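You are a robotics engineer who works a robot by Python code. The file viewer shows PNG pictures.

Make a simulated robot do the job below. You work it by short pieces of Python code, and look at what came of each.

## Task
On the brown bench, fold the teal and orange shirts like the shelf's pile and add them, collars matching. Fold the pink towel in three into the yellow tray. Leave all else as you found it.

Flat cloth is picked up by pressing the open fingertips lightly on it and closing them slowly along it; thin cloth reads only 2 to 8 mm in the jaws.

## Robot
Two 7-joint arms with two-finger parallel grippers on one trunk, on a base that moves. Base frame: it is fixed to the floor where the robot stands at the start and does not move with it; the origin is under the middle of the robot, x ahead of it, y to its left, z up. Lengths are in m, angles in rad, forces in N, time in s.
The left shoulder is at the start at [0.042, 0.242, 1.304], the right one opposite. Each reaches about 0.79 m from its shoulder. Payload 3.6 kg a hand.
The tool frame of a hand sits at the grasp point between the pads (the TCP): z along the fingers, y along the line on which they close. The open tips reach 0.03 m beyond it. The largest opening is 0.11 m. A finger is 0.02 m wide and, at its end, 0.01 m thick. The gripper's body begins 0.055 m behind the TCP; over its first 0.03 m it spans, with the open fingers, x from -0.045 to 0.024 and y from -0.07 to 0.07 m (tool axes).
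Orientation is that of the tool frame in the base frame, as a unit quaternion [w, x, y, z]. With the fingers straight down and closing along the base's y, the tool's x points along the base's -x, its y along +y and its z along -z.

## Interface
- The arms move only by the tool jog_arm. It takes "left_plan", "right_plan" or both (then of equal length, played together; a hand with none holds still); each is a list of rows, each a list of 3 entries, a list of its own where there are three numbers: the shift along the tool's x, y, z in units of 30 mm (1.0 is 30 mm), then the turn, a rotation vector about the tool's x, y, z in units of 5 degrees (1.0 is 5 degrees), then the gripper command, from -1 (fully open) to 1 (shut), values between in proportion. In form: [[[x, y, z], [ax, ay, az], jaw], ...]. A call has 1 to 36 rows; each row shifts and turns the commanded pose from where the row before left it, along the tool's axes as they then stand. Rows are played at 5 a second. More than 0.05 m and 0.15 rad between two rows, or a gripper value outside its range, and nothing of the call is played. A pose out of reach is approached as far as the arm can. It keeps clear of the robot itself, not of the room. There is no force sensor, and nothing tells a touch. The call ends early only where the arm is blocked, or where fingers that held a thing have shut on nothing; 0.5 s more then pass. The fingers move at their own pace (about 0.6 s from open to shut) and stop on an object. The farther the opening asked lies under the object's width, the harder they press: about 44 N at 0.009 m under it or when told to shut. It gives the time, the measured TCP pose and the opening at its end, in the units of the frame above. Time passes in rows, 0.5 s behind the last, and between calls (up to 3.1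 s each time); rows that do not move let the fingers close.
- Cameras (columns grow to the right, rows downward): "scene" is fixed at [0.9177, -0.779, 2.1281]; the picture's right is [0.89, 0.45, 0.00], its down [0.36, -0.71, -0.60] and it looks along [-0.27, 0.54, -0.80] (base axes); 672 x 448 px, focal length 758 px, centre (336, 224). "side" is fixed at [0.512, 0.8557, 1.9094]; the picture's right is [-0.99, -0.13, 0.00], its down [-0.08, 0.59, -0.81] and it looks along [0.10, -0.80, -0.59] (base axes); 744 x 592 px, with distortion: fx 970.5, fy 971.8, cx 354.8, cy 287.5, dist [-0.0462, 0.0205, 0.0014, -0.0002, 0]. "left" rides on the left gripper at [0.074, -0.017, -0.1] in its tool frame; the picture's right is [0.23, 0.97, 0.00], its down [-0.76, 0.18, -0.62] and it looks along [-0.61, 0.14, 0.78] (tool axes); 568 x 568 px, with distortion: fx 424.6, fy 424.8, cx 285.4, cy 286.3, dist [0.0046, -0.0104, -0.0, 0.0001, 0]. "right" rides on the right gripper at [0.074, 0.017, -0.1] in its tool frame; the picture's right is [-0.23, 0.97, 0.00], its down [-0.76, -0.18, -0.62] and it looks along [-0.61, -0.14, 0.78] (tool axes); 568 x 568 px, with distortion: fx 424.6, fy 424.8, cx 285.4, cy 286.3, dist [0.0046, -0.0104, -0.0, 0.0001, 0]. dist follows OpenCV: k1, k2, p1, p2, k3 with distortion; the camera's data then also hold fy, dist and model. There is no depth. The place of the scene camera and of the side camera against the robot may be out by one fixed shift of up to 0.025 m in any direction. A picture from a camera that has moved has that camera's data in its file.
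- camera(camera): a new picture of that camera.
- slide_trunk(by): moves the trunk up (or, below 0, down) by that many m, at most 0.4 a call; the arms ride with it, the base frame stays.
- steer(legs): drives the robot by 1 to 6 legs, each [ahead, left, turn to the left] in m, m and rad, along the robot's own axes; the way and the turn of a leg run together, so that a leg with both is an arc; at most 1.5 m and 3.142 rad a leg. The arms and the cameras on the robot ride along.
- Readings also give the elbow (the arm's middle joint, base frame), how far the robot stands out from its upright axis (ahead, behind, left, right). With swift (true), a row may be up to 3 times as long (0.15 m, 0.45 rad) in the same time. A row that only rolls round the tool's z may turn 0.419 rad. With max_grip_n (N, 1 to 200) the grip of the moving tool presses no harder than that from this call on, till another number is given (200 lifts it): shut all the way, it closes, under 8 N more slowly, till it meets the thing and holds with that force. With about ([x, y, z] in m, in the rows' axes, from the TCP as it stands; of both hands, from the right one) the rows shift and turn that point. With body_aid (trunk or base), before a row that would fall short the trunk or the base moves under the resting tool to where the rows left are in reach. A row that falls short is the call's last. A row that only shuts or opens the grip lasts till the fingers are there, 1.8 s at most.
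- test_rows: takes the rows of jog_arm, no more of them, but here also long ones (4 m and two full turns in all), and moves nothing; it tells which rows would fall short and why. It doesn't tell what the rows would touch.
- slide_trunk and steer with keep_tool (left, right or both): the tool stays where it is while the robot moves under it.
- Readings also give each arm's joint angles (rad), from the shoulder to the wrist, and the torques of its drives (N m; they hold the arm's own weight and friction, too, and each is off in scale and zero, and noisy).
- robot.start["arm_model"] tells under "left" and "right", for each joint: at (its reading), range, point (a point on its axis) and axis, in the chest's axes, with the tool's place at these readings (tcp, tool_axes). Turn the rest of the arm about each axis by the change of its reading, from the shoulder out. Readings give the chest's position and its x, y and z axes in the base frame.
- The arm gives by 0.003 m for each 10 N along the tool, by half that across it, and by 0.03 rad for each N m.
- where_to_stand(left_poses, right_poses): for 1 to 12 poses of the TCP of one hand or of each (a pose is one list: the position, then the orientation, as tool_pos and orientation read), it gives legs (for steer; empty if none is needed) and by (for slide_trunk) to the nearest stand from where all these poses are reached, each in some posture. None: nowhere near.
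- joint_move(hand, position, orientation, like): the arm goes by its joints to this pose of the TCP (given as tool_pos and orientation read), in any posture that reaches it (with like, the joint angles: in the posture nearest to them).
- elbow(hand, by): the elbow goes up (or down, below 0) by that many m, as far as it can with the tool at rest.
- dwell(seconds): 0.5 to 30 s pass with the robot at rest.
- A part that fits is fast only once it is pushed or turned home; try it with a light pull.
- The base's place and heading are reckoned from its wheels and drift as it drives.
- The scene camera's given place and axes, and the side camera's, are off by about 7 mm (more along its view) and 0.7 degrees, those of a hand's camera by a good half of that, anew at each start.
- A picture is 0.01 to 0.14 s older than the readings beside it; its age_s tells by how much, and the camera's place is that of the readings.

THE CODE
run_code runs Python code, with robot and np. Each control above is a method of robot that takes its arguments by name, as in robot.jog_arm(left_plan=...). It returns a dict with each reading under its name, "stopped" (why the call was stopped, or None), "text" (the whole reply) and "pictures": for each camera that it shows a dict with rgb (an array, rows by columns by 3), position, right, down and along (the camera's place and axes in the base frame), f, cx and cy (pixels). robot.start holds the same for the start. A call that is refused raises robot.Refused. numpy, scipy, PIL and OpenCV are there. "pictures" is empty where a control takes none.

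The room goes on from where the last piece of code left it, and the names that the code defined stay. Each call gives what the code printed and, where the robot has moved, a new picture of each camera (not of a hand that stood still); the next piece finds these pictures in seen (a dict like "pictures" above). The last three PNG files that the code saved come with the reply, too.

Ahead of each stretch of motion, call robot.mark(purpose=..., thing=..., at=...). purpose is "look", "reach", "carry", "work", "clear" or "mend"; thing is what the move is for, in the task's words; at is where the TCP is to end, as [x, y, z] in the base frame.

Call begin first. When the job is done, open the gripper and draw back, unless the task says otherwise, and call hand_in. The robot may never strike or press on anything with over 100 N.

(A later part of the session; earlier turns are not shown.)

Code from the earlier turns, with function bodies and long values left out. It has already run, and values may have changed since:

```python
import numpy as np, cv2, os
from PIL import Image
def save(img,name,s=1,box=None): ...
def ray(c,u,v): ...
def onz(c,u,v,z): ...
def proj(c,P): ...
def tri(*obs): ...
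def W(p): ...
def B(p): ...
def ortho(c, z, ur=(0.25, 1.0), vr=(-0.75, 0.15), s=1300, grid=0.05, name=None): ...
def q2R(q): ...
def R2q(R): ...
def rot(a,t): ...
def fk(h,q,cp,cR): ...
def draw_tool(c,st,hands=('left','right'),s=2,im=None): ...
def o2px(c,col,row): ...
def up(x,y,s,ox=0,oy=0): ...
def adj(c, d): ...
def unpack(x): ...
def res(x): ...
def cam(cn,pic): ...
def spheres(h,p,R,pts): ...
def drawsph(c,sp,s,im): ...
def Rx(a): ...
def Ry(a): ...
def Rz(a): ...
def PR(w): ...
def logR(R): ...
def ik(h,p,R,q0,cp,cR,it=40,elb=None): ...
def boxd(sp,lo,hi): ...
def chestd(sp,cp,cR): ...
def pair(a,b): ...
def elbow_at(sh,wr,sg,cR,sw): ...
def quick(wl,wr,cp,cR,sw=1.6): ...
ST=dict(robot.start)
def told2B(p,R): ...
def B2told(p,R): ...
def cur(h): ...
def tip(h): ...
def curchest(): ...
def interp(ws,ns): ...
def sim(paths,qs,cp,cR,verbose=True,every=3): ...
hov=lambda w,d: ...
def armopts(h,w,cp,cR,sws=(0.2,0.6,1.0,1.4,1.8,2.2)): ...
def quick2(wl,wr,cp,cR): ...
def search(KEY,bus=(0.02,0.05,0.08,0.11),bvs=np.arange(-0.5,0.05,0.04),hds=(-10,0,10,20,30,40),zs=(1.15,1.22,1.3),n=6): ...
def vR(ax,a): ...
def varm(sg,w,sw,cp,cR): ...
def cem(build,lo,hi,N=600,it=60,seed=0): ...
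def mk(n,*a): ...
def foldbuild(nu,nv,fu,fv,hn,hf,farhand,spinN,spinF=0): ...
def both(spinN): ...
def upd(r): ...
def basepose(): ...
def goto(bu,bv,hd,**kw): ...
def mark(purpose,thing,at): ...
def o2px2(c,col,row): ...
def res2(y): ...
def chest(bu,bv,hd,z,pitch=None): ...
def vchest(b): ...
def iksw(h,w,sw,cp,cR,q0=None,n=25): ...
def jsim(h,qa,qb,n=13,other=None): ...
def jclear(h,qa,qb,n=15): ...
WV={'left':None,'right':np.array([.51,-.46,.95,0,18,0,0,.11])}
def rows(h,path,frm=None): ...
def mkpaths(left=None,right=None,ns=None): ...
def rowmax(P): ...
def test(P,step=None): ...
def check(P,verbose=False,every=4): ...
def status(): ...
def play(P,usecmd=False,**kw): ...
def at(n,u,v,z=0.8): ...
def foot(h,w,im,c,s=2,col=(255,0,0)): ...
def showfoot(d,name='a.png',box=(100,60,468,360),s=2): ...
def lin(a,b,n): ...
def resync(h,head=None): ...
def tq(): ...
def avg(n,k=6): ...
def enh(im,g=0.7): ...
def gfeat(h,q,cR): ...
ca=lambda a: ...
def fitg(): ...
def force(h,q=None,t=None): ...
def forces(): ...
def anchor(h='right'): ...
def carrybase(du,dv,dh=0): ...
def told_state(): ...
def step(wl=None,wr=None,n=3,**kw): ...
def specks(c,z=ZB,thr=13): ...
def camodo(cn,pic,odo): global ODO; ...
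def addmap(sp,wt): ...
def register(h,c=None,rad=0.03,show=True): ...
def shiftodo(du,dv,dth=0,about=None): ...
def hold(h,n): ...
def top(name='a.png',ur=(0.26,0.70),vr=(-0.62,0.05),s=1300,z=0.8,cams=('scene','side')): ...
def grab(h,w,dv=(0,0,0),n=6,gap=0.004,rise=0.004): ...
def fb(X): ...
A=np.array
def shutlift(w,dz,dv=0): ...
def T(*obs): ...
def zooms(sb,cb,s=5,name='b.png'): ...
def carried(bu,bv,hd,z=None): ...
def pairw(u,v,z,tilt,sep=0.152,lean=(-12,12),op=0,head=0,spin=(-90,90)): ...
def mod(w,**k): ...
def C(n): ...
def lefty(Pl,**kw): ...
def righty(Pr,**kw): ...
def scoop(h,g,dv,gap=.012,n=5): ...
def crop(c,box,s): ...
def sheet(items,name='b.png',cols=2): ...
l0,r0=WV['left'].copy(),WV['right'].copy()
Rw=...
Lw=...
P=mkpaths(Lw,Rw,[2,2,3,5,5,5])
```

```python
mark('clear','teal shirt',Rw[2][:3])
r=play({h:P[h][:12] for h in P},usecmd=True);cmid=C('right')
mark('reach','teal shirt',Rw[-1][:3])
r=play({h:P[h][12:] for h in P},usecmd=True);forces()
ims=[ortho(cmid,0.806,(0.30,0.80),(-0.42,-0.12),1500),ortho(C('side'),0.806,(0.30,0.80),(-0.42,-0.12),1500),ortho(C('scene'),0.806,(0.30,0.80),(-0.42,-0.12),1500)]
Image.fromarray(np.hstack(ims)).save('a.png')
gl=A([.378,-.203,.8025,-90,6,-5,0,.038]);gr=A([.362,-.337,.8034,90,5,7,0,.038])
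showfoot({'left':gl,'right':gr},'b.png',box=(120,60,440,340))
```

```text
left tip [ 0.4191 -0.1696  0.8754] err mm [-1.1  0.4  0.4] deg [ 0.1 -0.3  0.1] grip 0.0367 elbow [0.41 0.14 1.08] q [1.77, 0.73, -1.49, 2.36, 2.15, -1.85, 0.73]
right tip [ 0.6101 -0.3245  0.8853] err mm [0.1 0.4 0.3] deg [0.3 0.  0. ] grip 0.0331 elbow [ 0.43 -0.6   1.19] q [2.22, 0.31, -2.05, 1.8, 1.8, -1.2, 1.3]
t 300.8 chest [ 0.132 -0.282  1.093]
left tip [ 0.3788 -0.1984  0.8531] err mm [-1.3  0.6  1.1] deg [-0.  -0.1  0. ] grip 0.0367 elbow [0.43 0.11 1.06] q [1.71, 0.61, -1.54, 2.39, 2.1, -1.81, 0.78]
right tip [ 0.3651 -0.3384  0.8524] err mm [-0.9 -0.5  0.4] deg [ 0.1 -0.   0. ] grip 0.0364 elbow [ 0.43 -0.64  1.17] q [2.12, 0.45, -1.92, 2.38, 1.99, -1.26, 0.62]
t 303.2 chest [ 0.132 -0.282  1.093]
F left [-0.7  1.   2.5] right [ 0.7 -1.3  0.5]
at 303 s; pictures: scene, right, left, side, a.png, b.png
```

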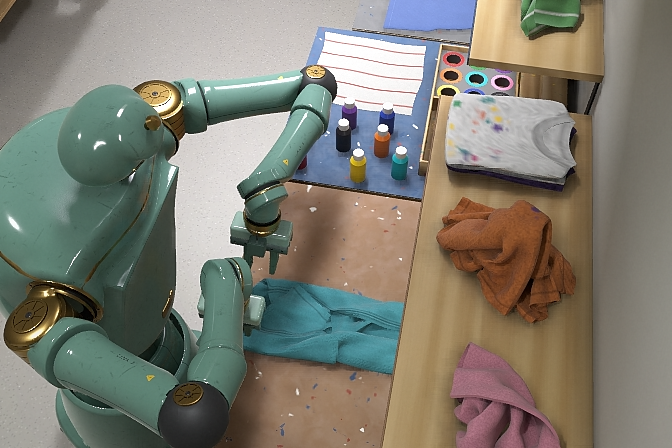

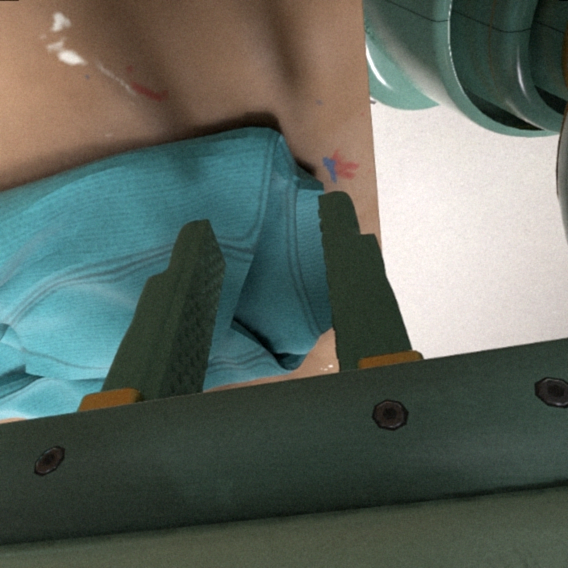

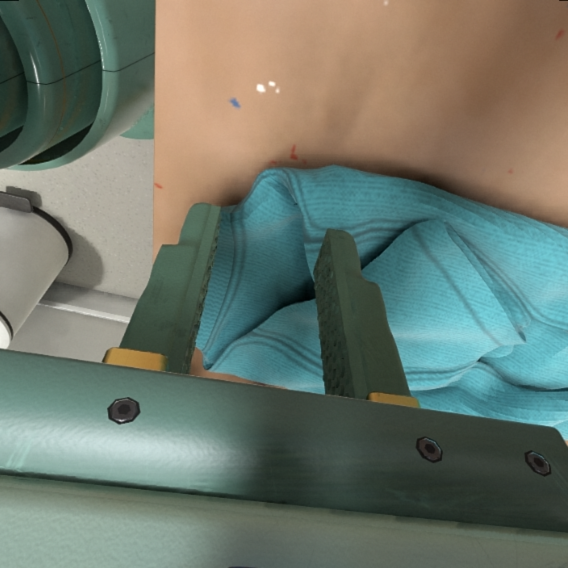

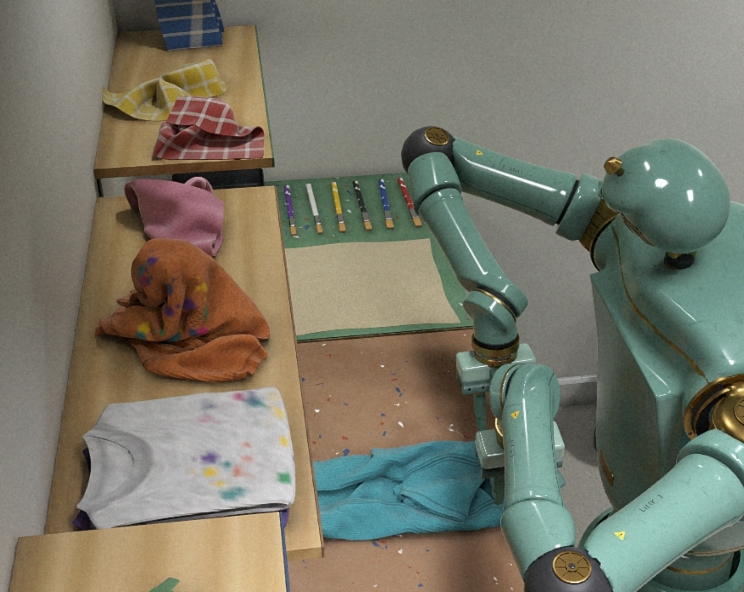

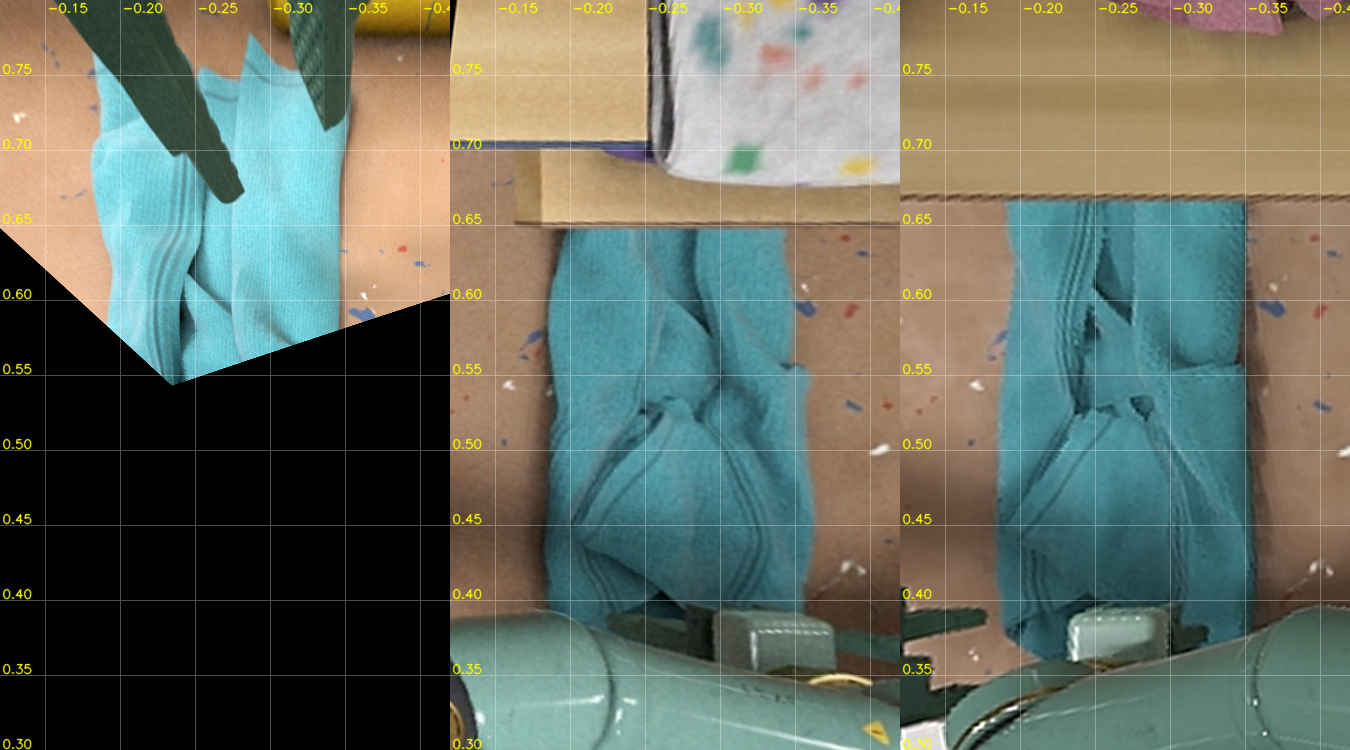

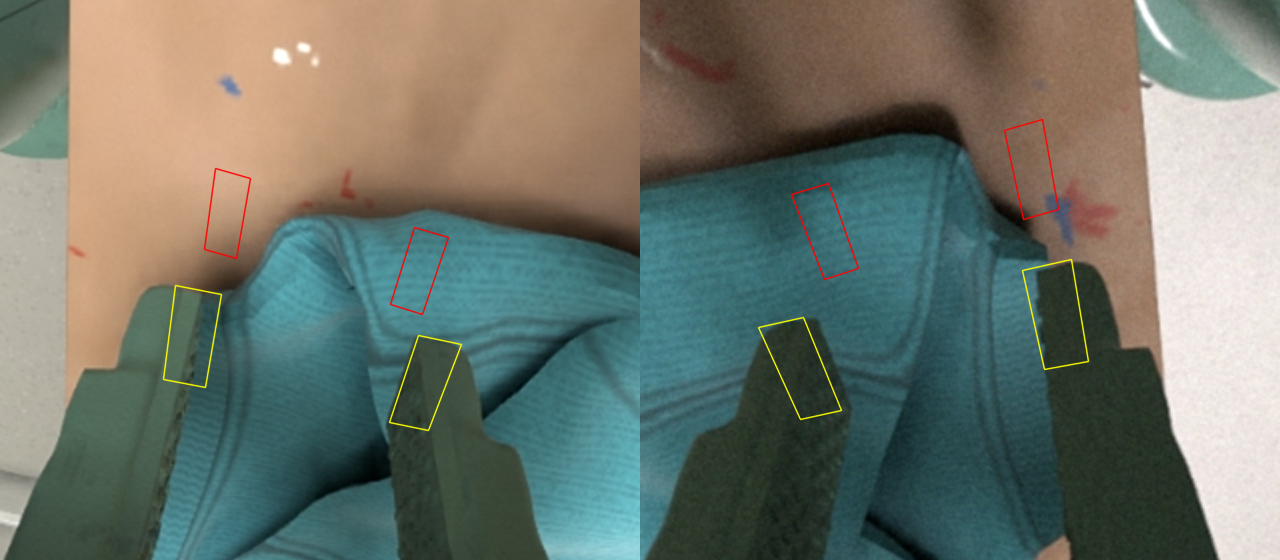

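```python
gl=A([.381,-.205,.8026,-90,6,-5,0,.042]);gr=A([.363,-.337,.8034,90,5,7,0,.038])
Pl=np.vstack([interp([WV['left'],gl],[4]),scoop('left',gl,(.013,0,-.0003))]);Pr=np.vstack([interp([WV['right'],gr],[4]),scoop('right',gr,(.012,0,-.0003))])
P={'left':Pl,'right':Pr};check(P)
mark('reach','teal shirt',gl[:3])
r=play(P,usecmd=True);forces()
mark('work','teal shirt',gl[:3]+[.03,0,.035])
if min(ST['left_grip_width'],ST['right_grip_width'])>0.001:
    r=step(mod(WV['left'],dz=.032,du=.02,tilt=4),mod(WV['right'],dz=.032,du=.022,tilt=4),3);status();forces()
```

```text
close: {('right', 'chest'): (0.027, 3), 'pair': (0.04, 7), ('left', 'chest'): (0.041, 3)}
left tip [ 0.3932 -0.2048  0.805 ] err mm [-0.9  0.2  1.5] deg [-0.1 -0.1 -0.2] grip 0.0047 elbow [0.43 0.1  1.03] q [1.6, 0.56, -1.64, 2.42, 1.77, -1.85, 0.89]
right tip [ 0.3745 -0.337   0.8047] err mm [-0.5  0.1  0.4] deg [-0.1 -0.1  0.1] grip 0.0054 elbow [ 0.44 -0.61  1.14] q [2.04, 0.35, -2.04, 2.41, 1.62, -1.28, 0.88]
t 307.8 chest [ 0.132 -0.282  1.094]
F left [-1.2  0.9  4.1] right [ 1.1 -0.5  2.4]
left tip [ 0.4131 -0.2044  0.8359] err mm [-1.   0.6  0.4] deg [-0.  -0.2 -0.1] grip 0.0047 elbow [0.43 0.1  1.05] q [1.69, 0.58, -1.58, 2.35, 1.93, -1.84, 0.8]
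right tip [ 0.3966 -0.3367  0.8368] err mm [-0.5  0.3  0.5] deg [-0.1 -0.1 -0. ] grip 0.004 elbow [ 0.43 -0.62  1.17] q [2.12, 0.4, -1.98, 2.35, 1.8, -1.27, 0.72]
t 309.1 chest [ 0.132 -0.282  1.094]
F left [-1.6  0.7  1.8] right [ 0.  -1.3  1.5]
at 309 s; pictures: scene, right, left, side
```

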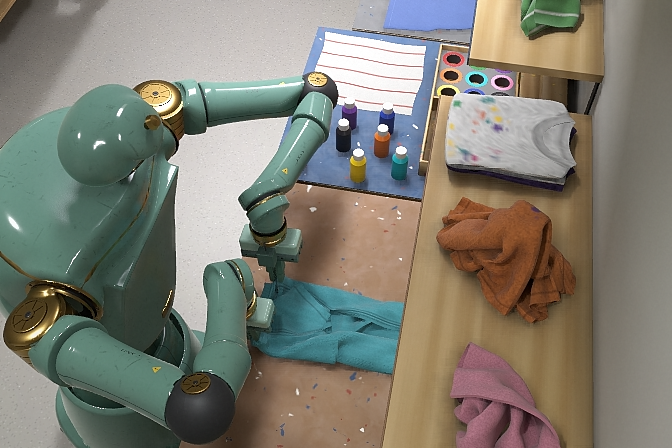

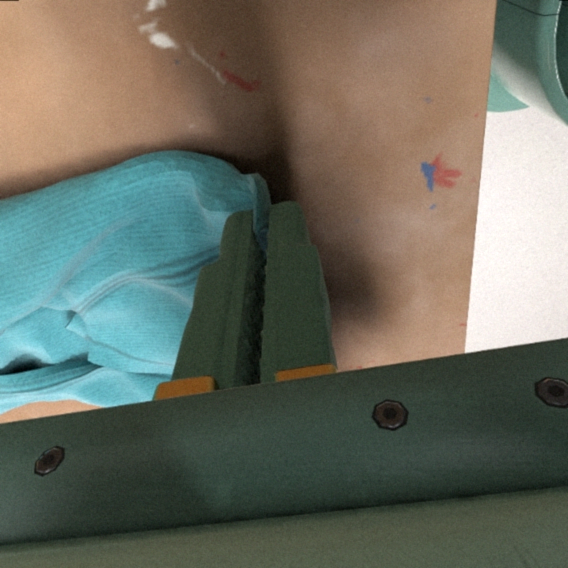

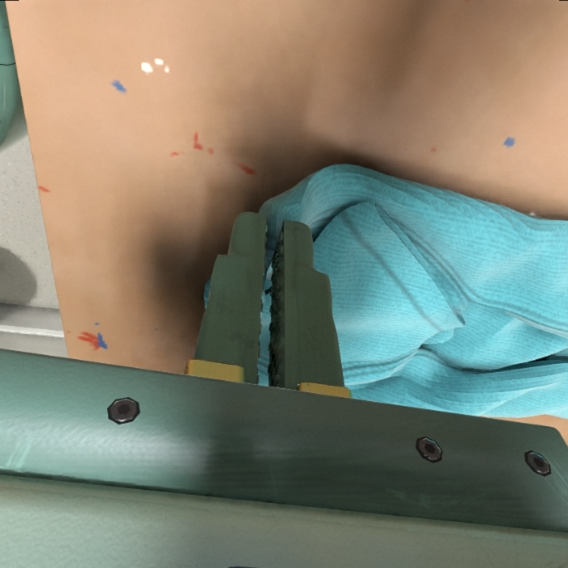

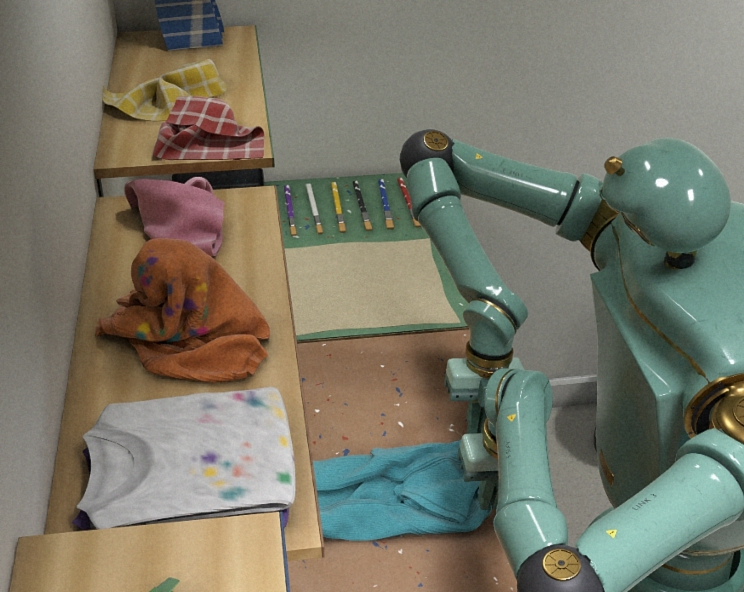

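```python
Lw=[A([.475,-.203,.905,-90,9,-7,0,0]),A([.565,-.202,.955,-90,22,-8,0,0]),A([.66,-.202,.898,-90,34,-8,0,0]),A([.732,-.202,.832,-90,30,-8,0,0])]
Rw=[A([.466,-.338,.912,90,9,9,0,0]),A([.565,-.339,.968,90,24,10,0,0]),A([.668,-.339,.903,90,36,10,0,0]),A([.748,-.339,.832,90,32,10,0,0])]
P=mkpaths(Lw,Rw,[4,5,5,5]);print(rowmax(P));check(P,True,4)
```

```text
{'left': (np.float64(0.03), np.float64(0.055)), 'right': (np.float64(0.033), np.float64(0.059))}
0  l q[ 1.7  0.6 -1.6  2.3  2.  -1.8  0.8] e0.000 el[0.43 0.1  1.06] d0.29 r q[ 2.1  0.4 -2.   2.3  1.8 -1.3  0.7] e0.000 el[ 0.43 -0.63  1.17] d0.29
4  l q[ 1.8  0.6 -1.4  2.2  2.1 -1.9  0.6] e0.000 el[0.43 0.11 1.1 ] d0.33 r q[ 2.3  0.5 -1.9  2.2  2.  -1.3  0.4] e0.000 el[ 0.41 -0.65  1.21] d0.33
8  l q[ 1.9  0.6 -1.4  2.1  1.9 -1.9  0.5] e0.000 el[0.43 0.11 1.11] d0.36 r q[ 2.3  0.5 -1.9  2.   1.9 -1.4  0.4] e0.000 el[ 0.4  -0.65  1.22] d0.37
12  l q[ 1.7  0.6 -1.4  1.9  1.5 -1.8  0.4] e0.000 el[0.43 0.1  1.05] d0.39 r q[ 2.1  0.4 -1.9  1.9  1.5 -1.3  0.4] e0.000 el[ 0.43 -0.63  1.17] d0.40
16  l q[ 1.5  0.4 -1.4  1.6  1.3 -1.5  0. ] e0.000 el[0.44 0.06 1.02] d0.47 r q[ 1.9  0.3 -1.9  1.5  1.4 -1.1  0.1] e0.000 el[ 0.45 -0.6   1.11] d0.49
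18  l q[ 1.5  0.4 -1.4  1.4  1.3 -1.5 -0.1] e0.000 el[0.44 0.05 1.01] d0.49 r q[ 1.9  0.3 -1.9  1.3  1.5 -1.  -0. ] e0.000 el[ 0.45 -0.59  1.1 ] d0.51
close: {'pair': (0.041, 0), ('right', 'shelf'): (0.049, 17), ('left', 'shelf'): (0.05, 18)}
at 309 s; pictures: none, as the robot has not moved
```

```python
mark('work','teal shirt',Lw[-1][:3])
r=play(P,usecmd=True);forces()
top('a.png',(0.45,0.68),(-0.42,-0.12),2200,0.815)
```

```text
left tip [ 0.732  -0.2016  0.8334] err mm [0.  0.3 1.5] deg [-0.1  0.1  0.2] grip 0.0047 elbow [0.44 0.05 1.01] q [1.52, 0.4, -1.34, 1.43, 1.34, -1.49, -0.05]
right tip [ 0.7481 -0.3391  0.8321] err mm [ 0.1 -0.1  0.1] deg [-0.1 -0.  -0.1] grip 0.004 elbow [ 0.45 -0.59  1.1 ] q [1.86, 0.28, -1.89, 1.31, 1.48, -1.04, -0.01]
t 314.1 chest [ 0.131 -0.282  1.095]
F left [-2.  -1.4 -0.9] right [-1.3 -0.9  0.5]
at 314 s; pictures: scene, right, left, side, a.png
```

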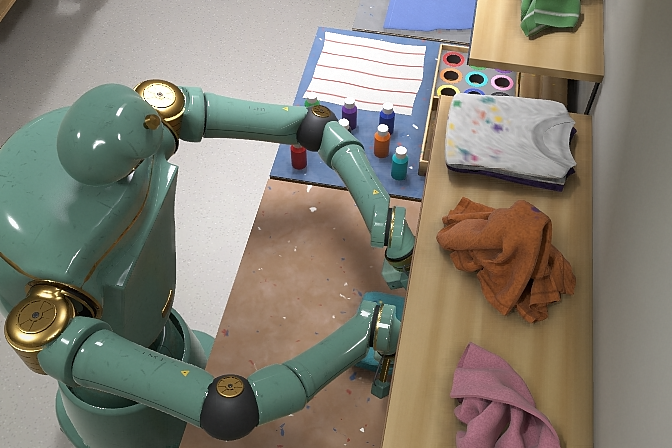

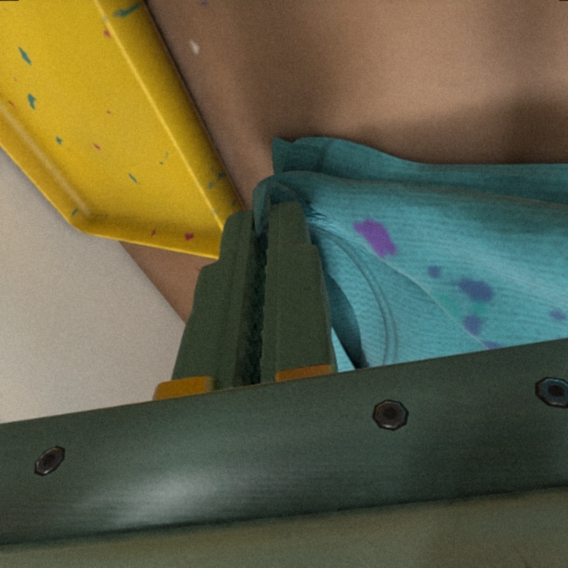

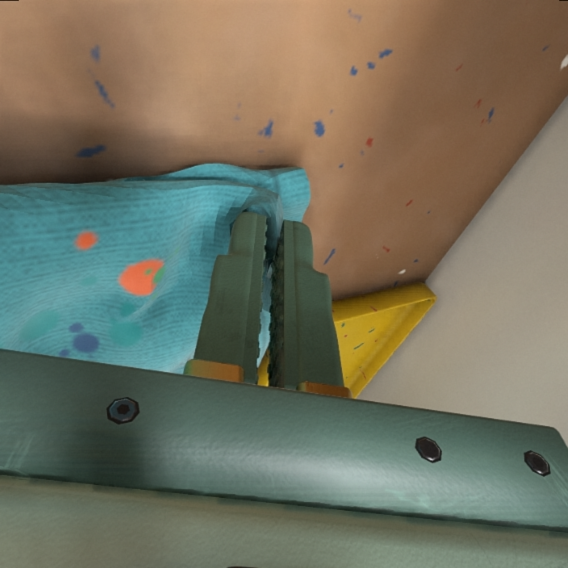

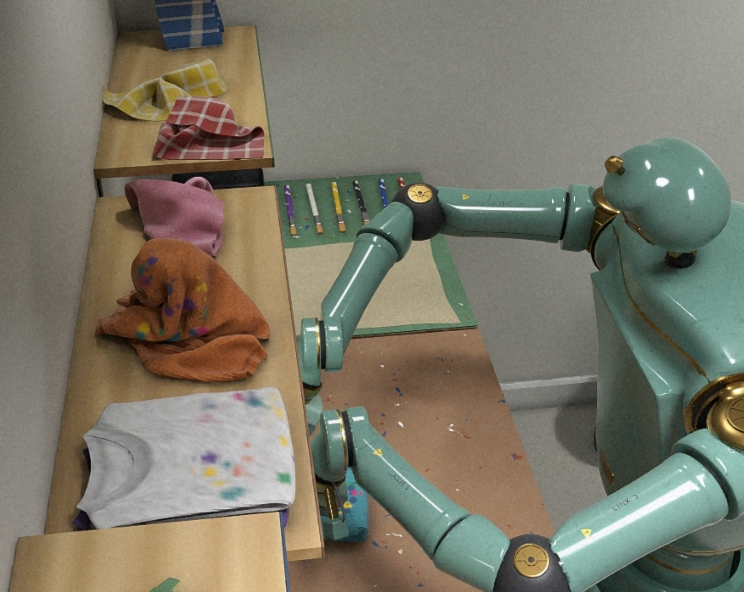

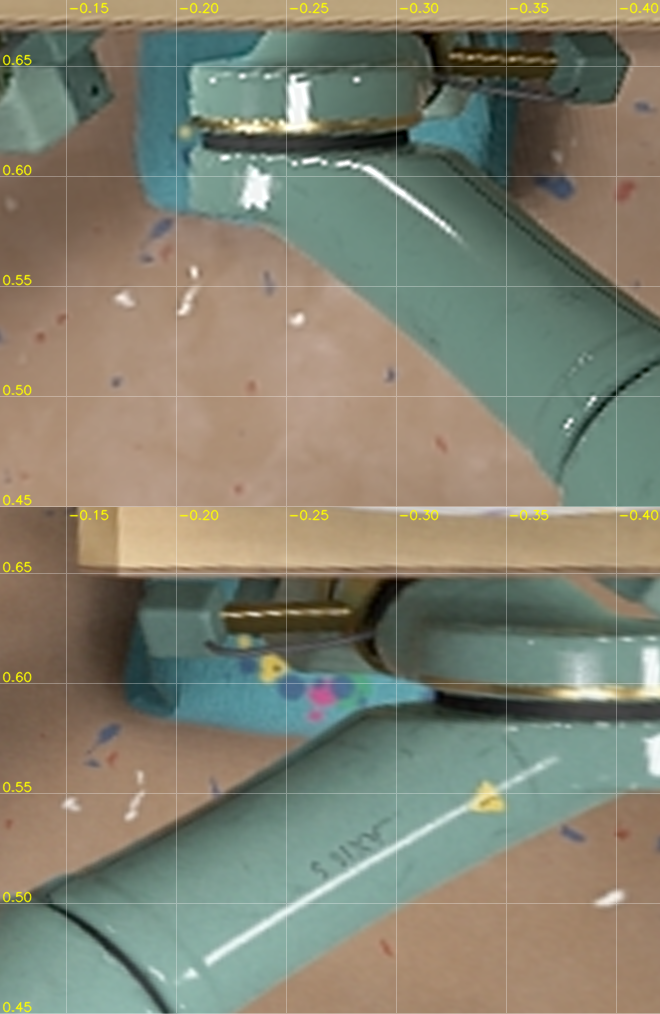

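```python
l0,r0=WV['left'].copy(),WV['right'].copy()
Lw=[mod(l0,du=.003,z=.826,tilt=27),mod(l0,du=.017,z=.829,op=.03,tilt=29),mod(l0,du=.045,z=.831,op=.034,tilt=35),mod(l0,du=.028,z=.872,op=.036,tilt=45),A([.66,-.205,.885,-90,34,-10,0,.045]),A([.585,-.212,.868,-90,18,-14,0,.055])]
Rw=[mod(r0,du=.002,z=.828,tilt=30),mod(r0,du=.016,z=.832,op=.03,tilt=33),mod(r0,du=.040,z=.836,op=.034,tilt=39),mod(r0,du=.022,z=.875,op=.036,tilt=47),A([.665,-.335,.885,90,34,12,0,.045]),A([.585,-.324,.868,90,18,16,0,.055])]
P=mkpaths(Lw,Rw,[2,2,2,3,4,4]);print(rowmax(P));check(P,True,3)
```

```text
{'left': (np.float64(0.029), np.float64(0.095)), 'right': (np.float64(0.03), np.float64(0.095))}
0  l q[ 1.5  0.4 -1.3  1.4  1.4 -1.5 -0.1] e0.000 el[0.44 0.05 1.01] d0.50 r q[ 1.9  0.3 -1.9  1.3  1.5 -1.  -0.1] e0.000 el[ 0.45 -0.58  1.09] d0.52
3  l q[ 1.5  0.4 -1.3  1.3  1.4 -1.5 -0.1] e0.000 el[0.45 0.04 1.01] d0.51 r q[ 1.8  0.3 -1.9  1.2  1.5 -1.  -0.1] e0.000 el[ 0.46 -0.58  1.09] d0.53
6  l q[ 1.5  0.4 -1.3  1.3  1.1 -1.3 -0.1] e0.000 el[0.44 0.04 1.01] d0.51 r q[ 1.8  0.2 -1.9  1.3  1.2 -0.9  0.1] e0.000 el[ 0.46 -0.58  1.09] d0.52
9  l q[ 1.5  0.4 -1.3  1.6  1.1 -1.5  0.1] e0.000 el[0.44 0.07 1.01] d0.46 r q[ 1.9  0.3 -1.9  1.5  1.2 -1.1  0.3] e0.000 el[ 0.45 -0.6   1.11] d0.48
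12  l q[ 1.6  0.5 -1.3  1.9  1.4 -1.7  0.3] e0.000 el[0.43 0.09 1.02] d0.41 r q[ 2.   0.4 -1.9  1.8  1.4 -1.2  0.4] e0.000 el[ 0.44 -0.63  1.14] d0.42
15  l q[ 1.6  0.6 -1.3  2.   1.7 -1.7  0.3] e0.000 el[0.42 0.11 1.03] d0.39 r q[ 2.   0.5 -1.9  1.9  1.7 -1.2  0.3] e0.000 el[ 0.43 -0.65  1.14] d0.40
16  l q[ 1.6  0.6 -1.3  2.   1.7 -1.7  0.3] e0.000 el[0.42 0.11 1.03] d0.38 r q[ 2.   0.5 -1.9  1.9  1.7 -1.2  0.3] e0.000 el[ 0.43 -0.65  1.14] d0.40
close: {('left', 'shelf'): (0.042, 3), ('right', 'shelf'): (0.046, 1), 'pair': (0.045, 8)}
at 314 s; pictures: none, as the robot has not moved
```

```python
Lw[-2:]=[A([.665,-.207,.885,-90,43,-7,-3,.045]),A([.585,-.213,.862,-90,43,-5,-7,.052])]
Rw[-2:]=[A([.668,-.332,.885,90,44,8,3,.045]),A([.585,-.321,.862,90,43,5,7,.052])]
P=mkpaths(Lw,Rw,[2,2,2,3,4,4]);print(rowmax(P));check(P,True,8);test(P)
```

```text
{'left': (np.float64(0.028), np.float64(0.072)), 'right': (np.float64(0.03), np.float64(0.058))}
0  l q[ 1.5  0.4 -1.3  1.4  1.4 -1.5 -0.1] e0.000 el[0.44 0.05 1.01] d0.50 r q[ 1.9  0.3 -1.9  1.3  1.5 -1.  -0.1] e0.000 el[ 0.45 -0.58  1.09] d0.52
8  l q[ 1.5  0.4 -1.3  1.5  1.  -1.4  0.1] e0.000 el[0.44 0.06 1.01] d0.48 r q[ 1.9  0.3 -1.9  1.4  1.1 -1.   0.3] e0.000 el[ 0.45 -0.59  1.11] d0.49
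16  l q[ 1.5  0.6 -1.4  2.2  1.1 -1.8  0.5] e0.000 el[0.41 0.11 1.  ] d0.32 r q[ 2.   0.4 -2.   2.1  1.1 -1.5  0.8] e0.000 el[ 0.44 -0.62  1.13] d0.34
close: {('left', 'shelf'): (0.042, 3), ('right', 'shelf'): (0.046, 1), 'pair': (0.025, 16)}
test (step 1): every row is in reach {'left': (np.float64(0.028), np.float64(0.072)), 'right': (np.float64(0.03), np.float64(0.058))}
at 314 s; pictures: scene, side
```

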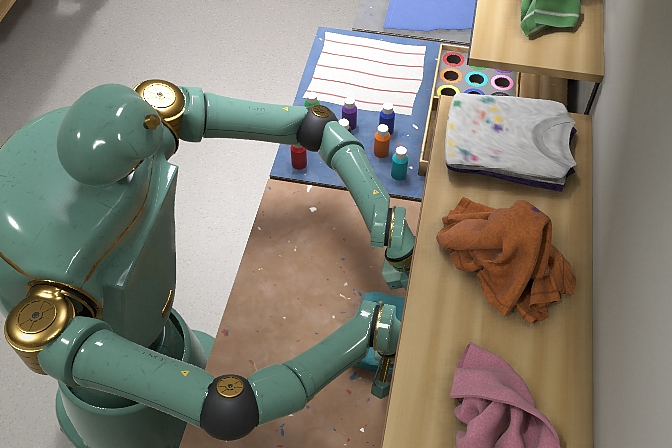

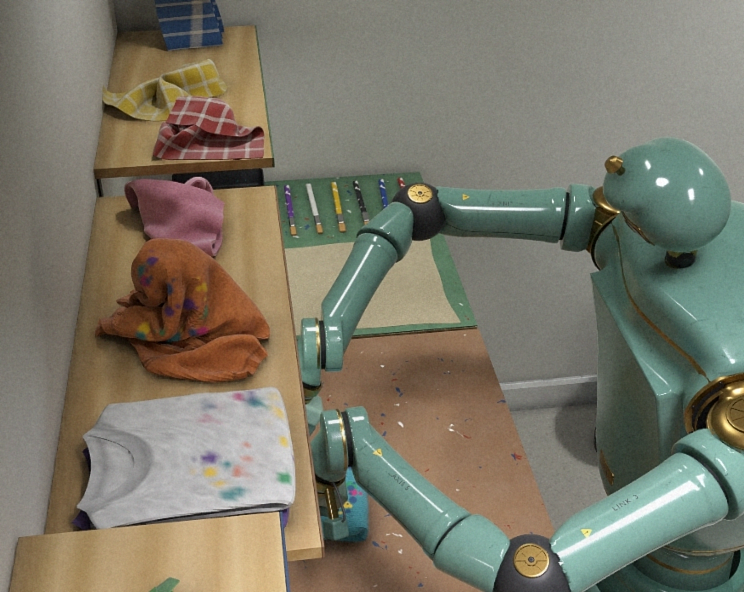

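```python
Lw[-1][2]=Rw[-1][2]=.870;Lw[-2][2]=Rw[-2][2]=.89
P=mkpaths(Lw,Rw,[2,2,2,3,4,4])
mark('clear','teal shirt',Lw[3][:3])
r=play({h:P[h][:13] for h in P},usecmd=True);c1={h:C(h) for h in P}
mark('reach','teal shirt',Lw[-1][:3])
r=play({h:P[h][13:] for h in P},usecmd=True);forces()
save(np.hstack([c1['left']['rgb'],c1['right']['rgb']]),'b.png',1.3)
ims=[ortho(c,0.815,(0.52,0.82),(-0.39,-0.14),1500) for c in(c1['left'],c1['right'],C('left'),C('right'))]
Image.fromarray(np.hstack(ims)).save('a.png')
```

```text
left tip [ 0.664  -0.2065  0.8915] err mm [-1.   0.6  1.4] deg [-0.3 -0.1 -0.1] grip 0.0461 elbow [0.43 0.1  1.02] q [1.54, 0.55, -1.36, 1.94, 1.18, -1.68, 0.3]
right tip [ 0.6677 -0.3323  0.8903] err mm [-0.4 -0.2  0.2] deg [-0.2 -0.2 -0. ] grip 0.0454 elbow [ 0.44 -0.63  1.14] q [2.02, 0.41, -1.94, 1.87, 1.18, -1.27, 0.54]
t 317.5 chest [ 0.132 -0.282  1.094]
left tip [ 0.584  -0.2123  0.8713] err mm [-1.1  0.6  1.2] deg [ 0.  -0.1  0.2] grip 0.0518 elbow [0.42 0.11 1.01] q [1.49, 0.59, -1.44, 2.22, 1.17, -1.86, 0.51]
right tip [ 0.5847 -0.3207  0.8696] err mm [-0.3  0.3 -0.4] deg [ 0.2  0.2 -0.2] grip 0.0526 elbow [ 0.44 -0.62  1.14] q [2.03, 0.39, -2.0, 2.14, 1.17, -1.45, 0.77]
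t 318.9 chest [ 0.132 -0.282  1.094]
F left [-3.8  1.4  0.6] right [-1.1 -1.2  0.9]
at 319 s; pictures: scene, right, left, side, b.png, a.png
```

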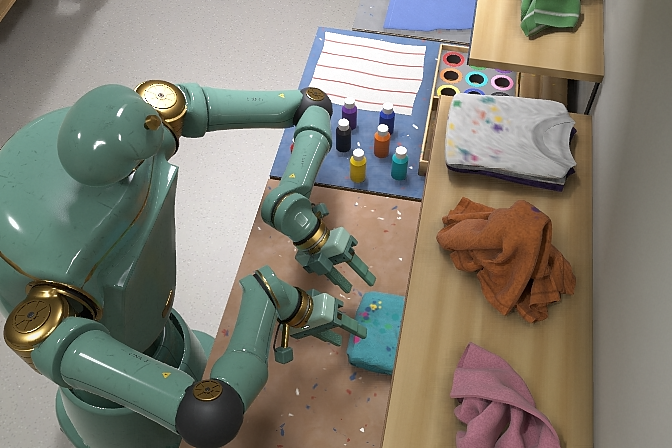

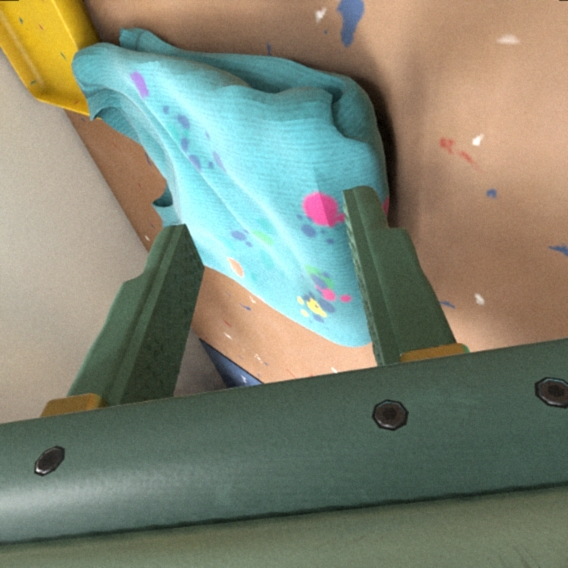

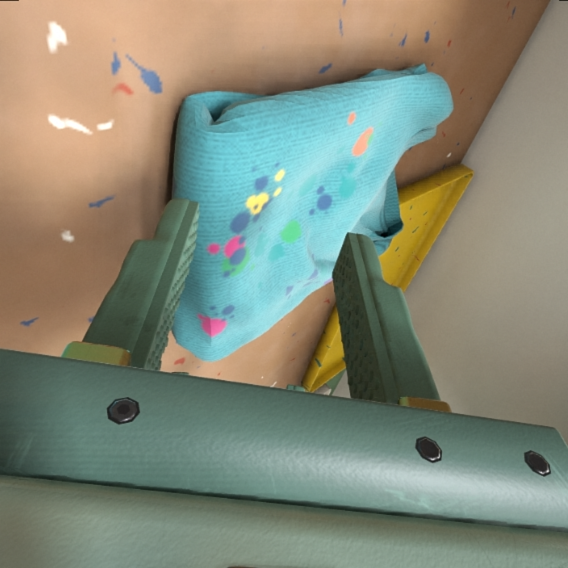

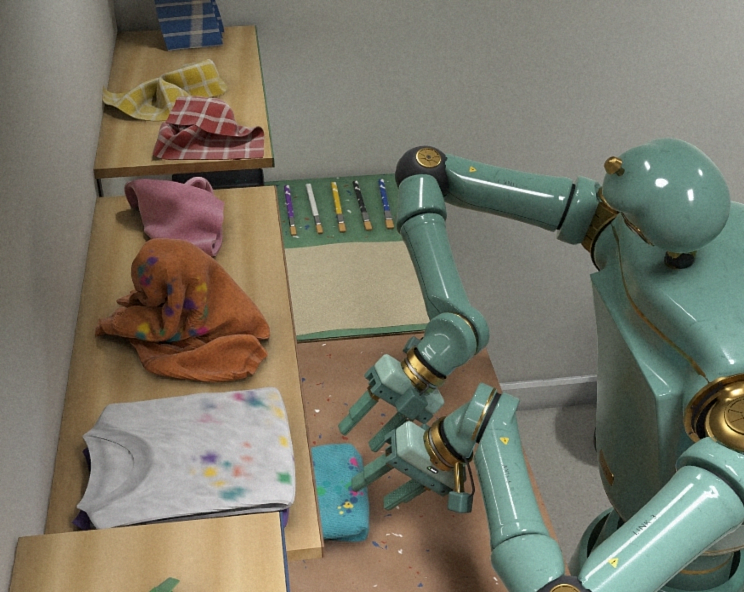

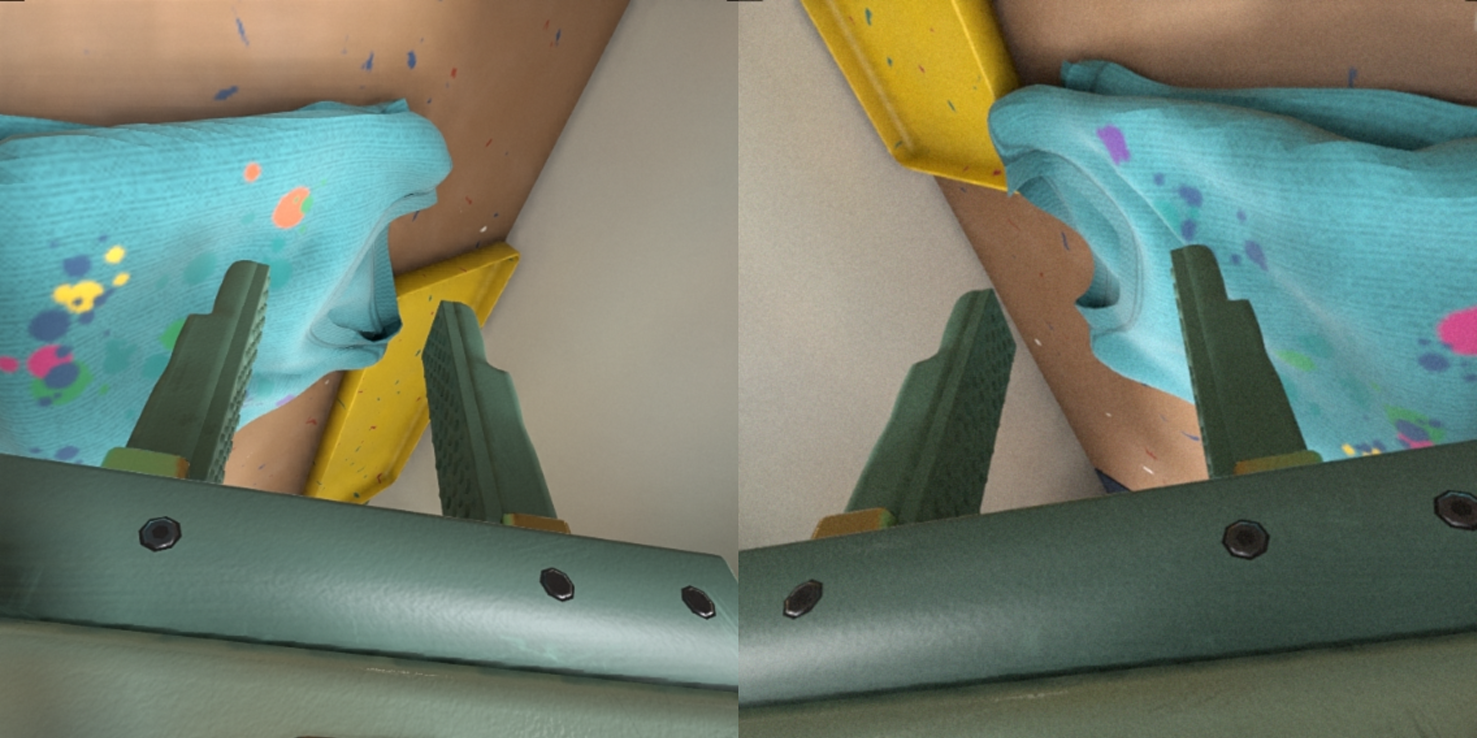

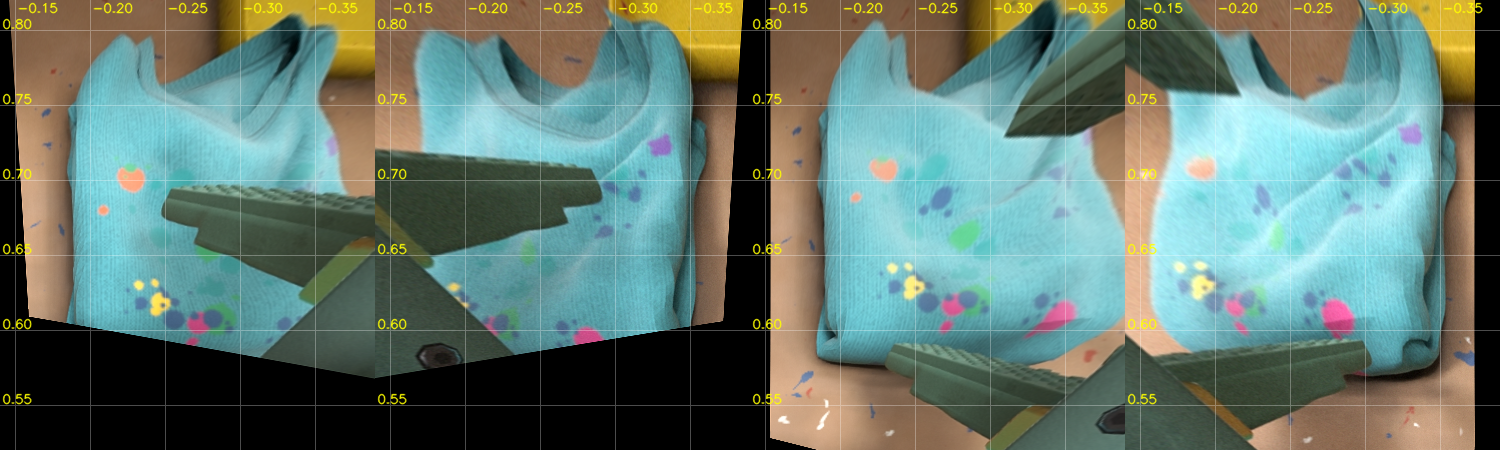

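```python
cl,cr=C('left'),C('right')
print('yellow',T((cl,257,203),(cr,315,307)),T((cl,257,203),('side',347,505)))
print('pink',T((cl,212,325),(cr,320,209)))
print('orange',T((cl,363,142),(cr,236,267)))
register('left');register('right')
def corners(w):
    p,R=PR(w);o=w[7]/2
    out={}
    for sg in(-1,1):
        pts=np.array([[x,sg*y,.03] for x in(-.01,.01) for y in(o,o+.008)])@R.T+p
        k='low' if pts[:,2].mean()<w[2] else 'up';out[k]=pts
    return out
def byfinger(w,u_in,zmin):
    """shift w so that the lower finger's inner tip edge is at u_in and its lowest corner at zmin"""
    w=np.array(w,float);c=corners(mod(w,op=max(w[7],1e-3)))['low'];w[0]+=u_in-c[[0,2],0].mean();w[2]+=zmin-c[:,2].min();return w
for op,ui in((.056,.577),(.012,.612)):
    w=byfinger([.6,-.213,.82,-90,43,-4,-7,op],ui,.7985);print(w.round(4),{k:v.mean(0).round(3) for k,v in corners(w).items()})
ims=[ortho(c,0.812,(0.53,0.65),(-0.39,-0.14),2600,grid=.02) for c in(cl,cr)]
Image.fromarray(np.hstack(ims)).save('a.png')
```

```text
yellow (array([ 0.607, -0.227,  0.836]), [0.0008, 0.0008]) (array([ 0.609, -0.228,  0.835]), [0.0011, 0.0011])
pink (array([ 0.589, -0.305,  0.837]), [0.0005, 0.0005])
orange (array([ 0.684, -0.216,  0.83 ]), [0.0008, 0.0008])
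left n 6 / 9 true-told at tip (u,v,rot,z) [-3.7  2.7 -0.6 -0.5] sd [ 0.9  1.4 10.6  2. ] rms 0.15
right n 6 / 10 true-told at tip (u,v,rot,z) [ 0.6 -2.3 -6.7 -2.5] sd [0.6 0.7 2.7 0.4] rms 0.45
[  0.5975  -0.213    0.8237 -90.      43.      -4.      -7.       0.056 ] {'low': array([ 0.574, -0.212,  0.802]), 'up': array([ 0.621, -0.214,  0.845])}
[  0.6164  -0.213    0.8087 -90.      43.      -4.      -7.       0.012 ] {'low': array([ 0.609, -0.213,  0.802]), 'up': array([ 0.624, -0.213,  0.816])}
at 319 s; pictures: a.png
```

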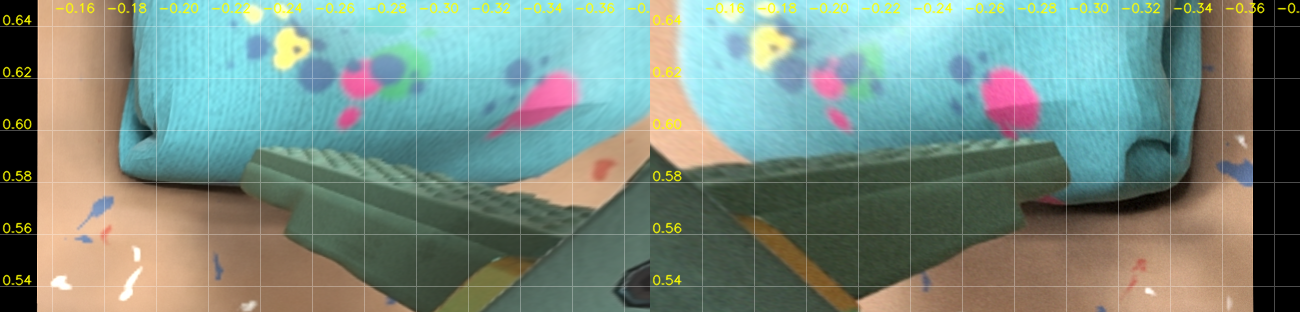

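```python
gl=byfinger([.6,-.214,.82,-90,35,-4,-7,.05],.583,.7990);gr=byfinger([.6,-.321,.82,90,35,4,7,.05],.577,.8012)
print(gl,gr)
al=mod(gl,du=-.018,dz=.024,tilt=39);ar=mod(gr,du=-.018,dz=.024,tilt=39)
P=mkpaths([al,gl],[ar,gr],[3,3]);check(P,True,5)
mark('reach','teal shirt',gl[:3])
r=play(P,usecmd=True);forces()
```

```text
[  0.60344806  -0.214        0.81857948 -90.          35.          -4.          -7.           0.05      ] [ 0.59744806 -0.321       0.82077948 90.         35.          4.          7.          0.05      ]
0  l q[ 1.5  0.6 -1.4  2.2  1.2 -1.8  0.5] e0.000 el[0.42 0.11 1.  ] d0.33 r q[ 2.   0.4 -2.   2.1  1.2 -1.4  0.8] e0.000 el[ 0.44 -0.62  1.14] d0.34
5  l q[ 1.4  0.6 -1.5  2.   1.2 -1.7  0.3] e0.000 el[0.42 0.1  0.99] d0.37 r q[ 2.   0.4 -2.   2.   1.2 -1.3  0.6] e0.000 el[ 0.45 -0.61  1.12] d0.38
close: {'pair': (0.02, 5)}
left tip [ 0.6031 -0.2139  0.8204] err mm [-0.3  0.1  1.8] deg [ 0.  0. -0.] grip 0.0518 elbow [0.42 0.1  0.99] q [1.44, 0.56, -1.45, 2.03, 1.2, -1.72, 0.33]
right tip [ 0.5975 -0.3204  0.8209] err mm [0.1 0.5 0.2] deg [0.1 0.1 0.1] grip 0.0497 elbow [ 0.45 -0.61  1.12] q [1.95, 0.36, -2.01, 1.97, 1.23, -1.32, 0.57]
t 320.5 chest [ 0.132 -0.282  1.094]
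F left [-3.3  1.  -0.1] right [-0.9 -1.2  0.8]
at 321 s; pictures: scene, right, left, side
```

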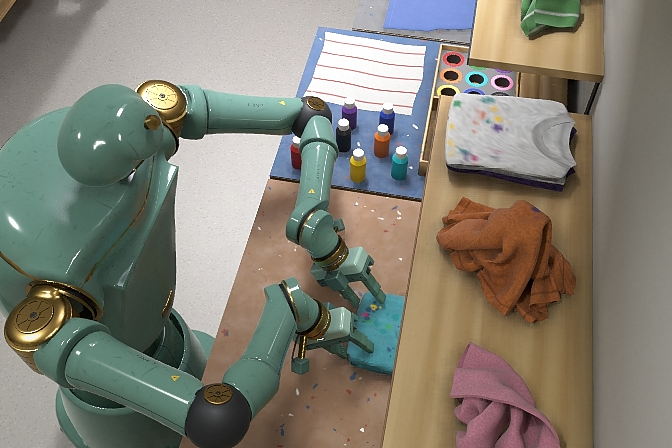

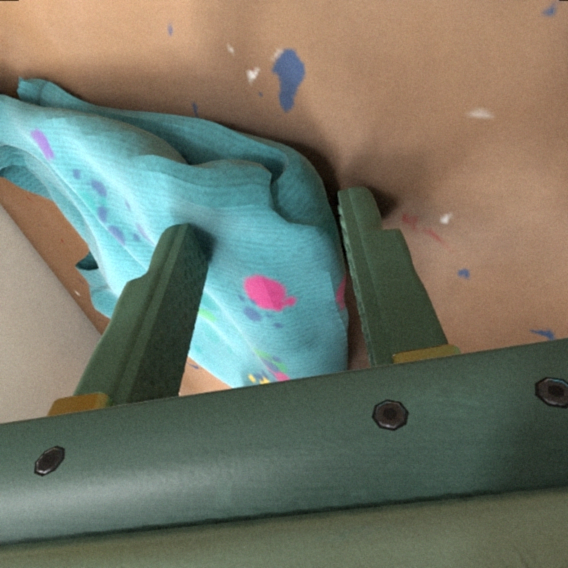

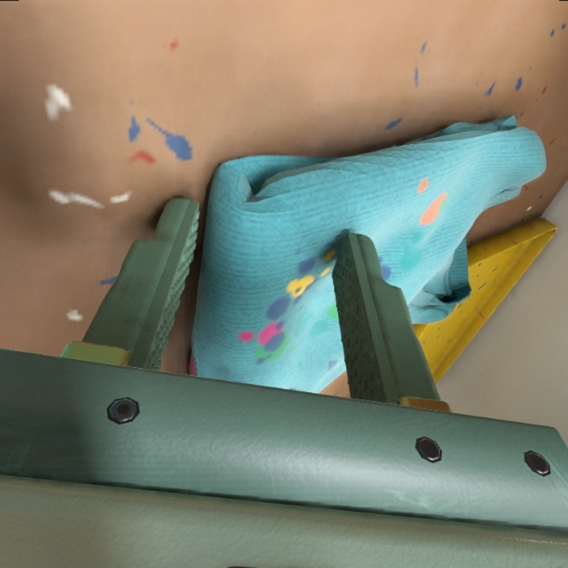

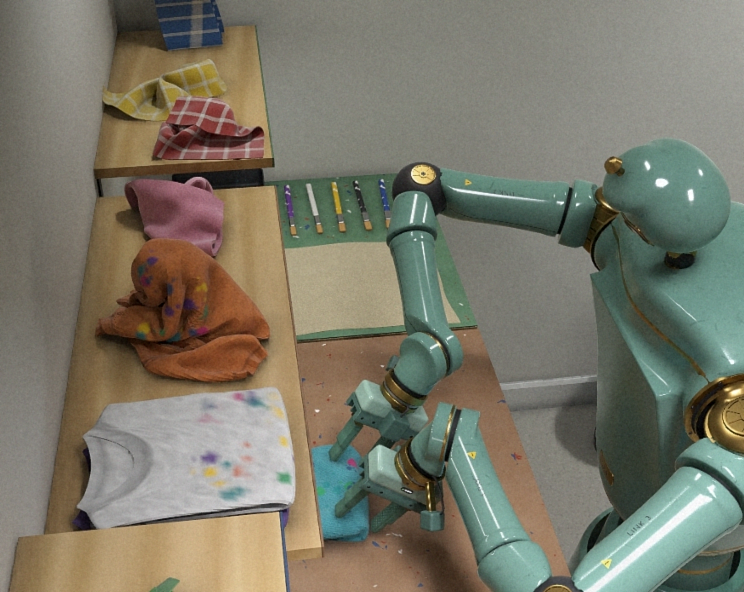

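```python
def sweep(g,u0,u1,z0,z1,op1,tilt1,n=6):
    out=[]
    for t in np.arange(1,n+1)/n:
        out.append(byfinger(mod(g,op=g[7]+(op1-g[7])*t,tilt=g[4]+(tilt1-g[4])*t),u0+(u1-u0)*t,z0+(z1-z0)*t**3))
    e=mod(out[-1],op=0,dz=.001)
    return np.array(out+[mod(out[-1],dz=.001,op=op1*.8),e,e])
P={'left':sweep(gl,.583,.612,.7978,.7995,.02,40),'right':sweep(gr,.577,.606,.8008,.8025,.02,40)};check(P)
mark('reach','teal shirt',P['left'][-1][:3])
r=play(P,usecmd=True);forces()
mark('carry','teal shirt',P['left'][-1][:3]+[0,0,.05])
if min(ST['left_grip_width'],ST['right_grip_width'])>0.003:
    r=step(mod(WV['left'],dz=.05,du=-.008),mod(WV['right'],dz=.048,du=-.008),4);status();forces()
```

```text
close: {('left', 'bottles'): (0.042, 5), 'pair': (0.02, 0), ('left', 'bench'): (0.043, 5), ('right', 'bench'): (0.046, 5)}
left tip [ 0.6194 -0.2139  0.8145] err mm [-0.3  0.1  1.7] deg [-0.  -0.1 -0.1] grip 0.009 elbow [0.41 0.1  0.98] q [1.4, 0.56, -1.46, 2.01, 1.04, -1.66, 0.31]
right tip [ 0.6136 -0.3213  0.8162] err mm [-0.1 -0.4  0.4] deg [ 0.2  0.  -0. ] grip 0.0104 elbow [ 0.45 -0.61  1.1 ] q [1.91, 0.36, -2.02, 1.96, 1.09, -1.34, 0.63]
t 324.1 chest [ 0.132 -0.282  1.094]
F left [-4.4  0.6  1.1] right [-0.9 -1.   1.5]
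left tip [ 0.611  -0.2133  0.8643] err mm [-0.7  0.8  1.5] deg [-0.  -0.1 -0.1] grip 0.0086 elbow [0.42 0.1  1.01] q [1.49, 0.56, -1.41, 2.08, 1.21, -1.78, 0.37]
right tip [ 0.6055 -0.3203  0.8638] err mm [-0.2  0.6  0. ] deg [ 0.2  0.  -0. ] grip 0.0101 elbow [ 0.44 -0.62  1.14] q [2.02, 0.38, -1.99, 2.03, 1.22, -1.37, 0.62]
t 325.3 chest [ 0.131 -0.282  1.094]
F left [-3.   0.7 -0.9] right [-1.1 -1.2  0.8]
at 325 s; pictures: scene, right, left, side
```

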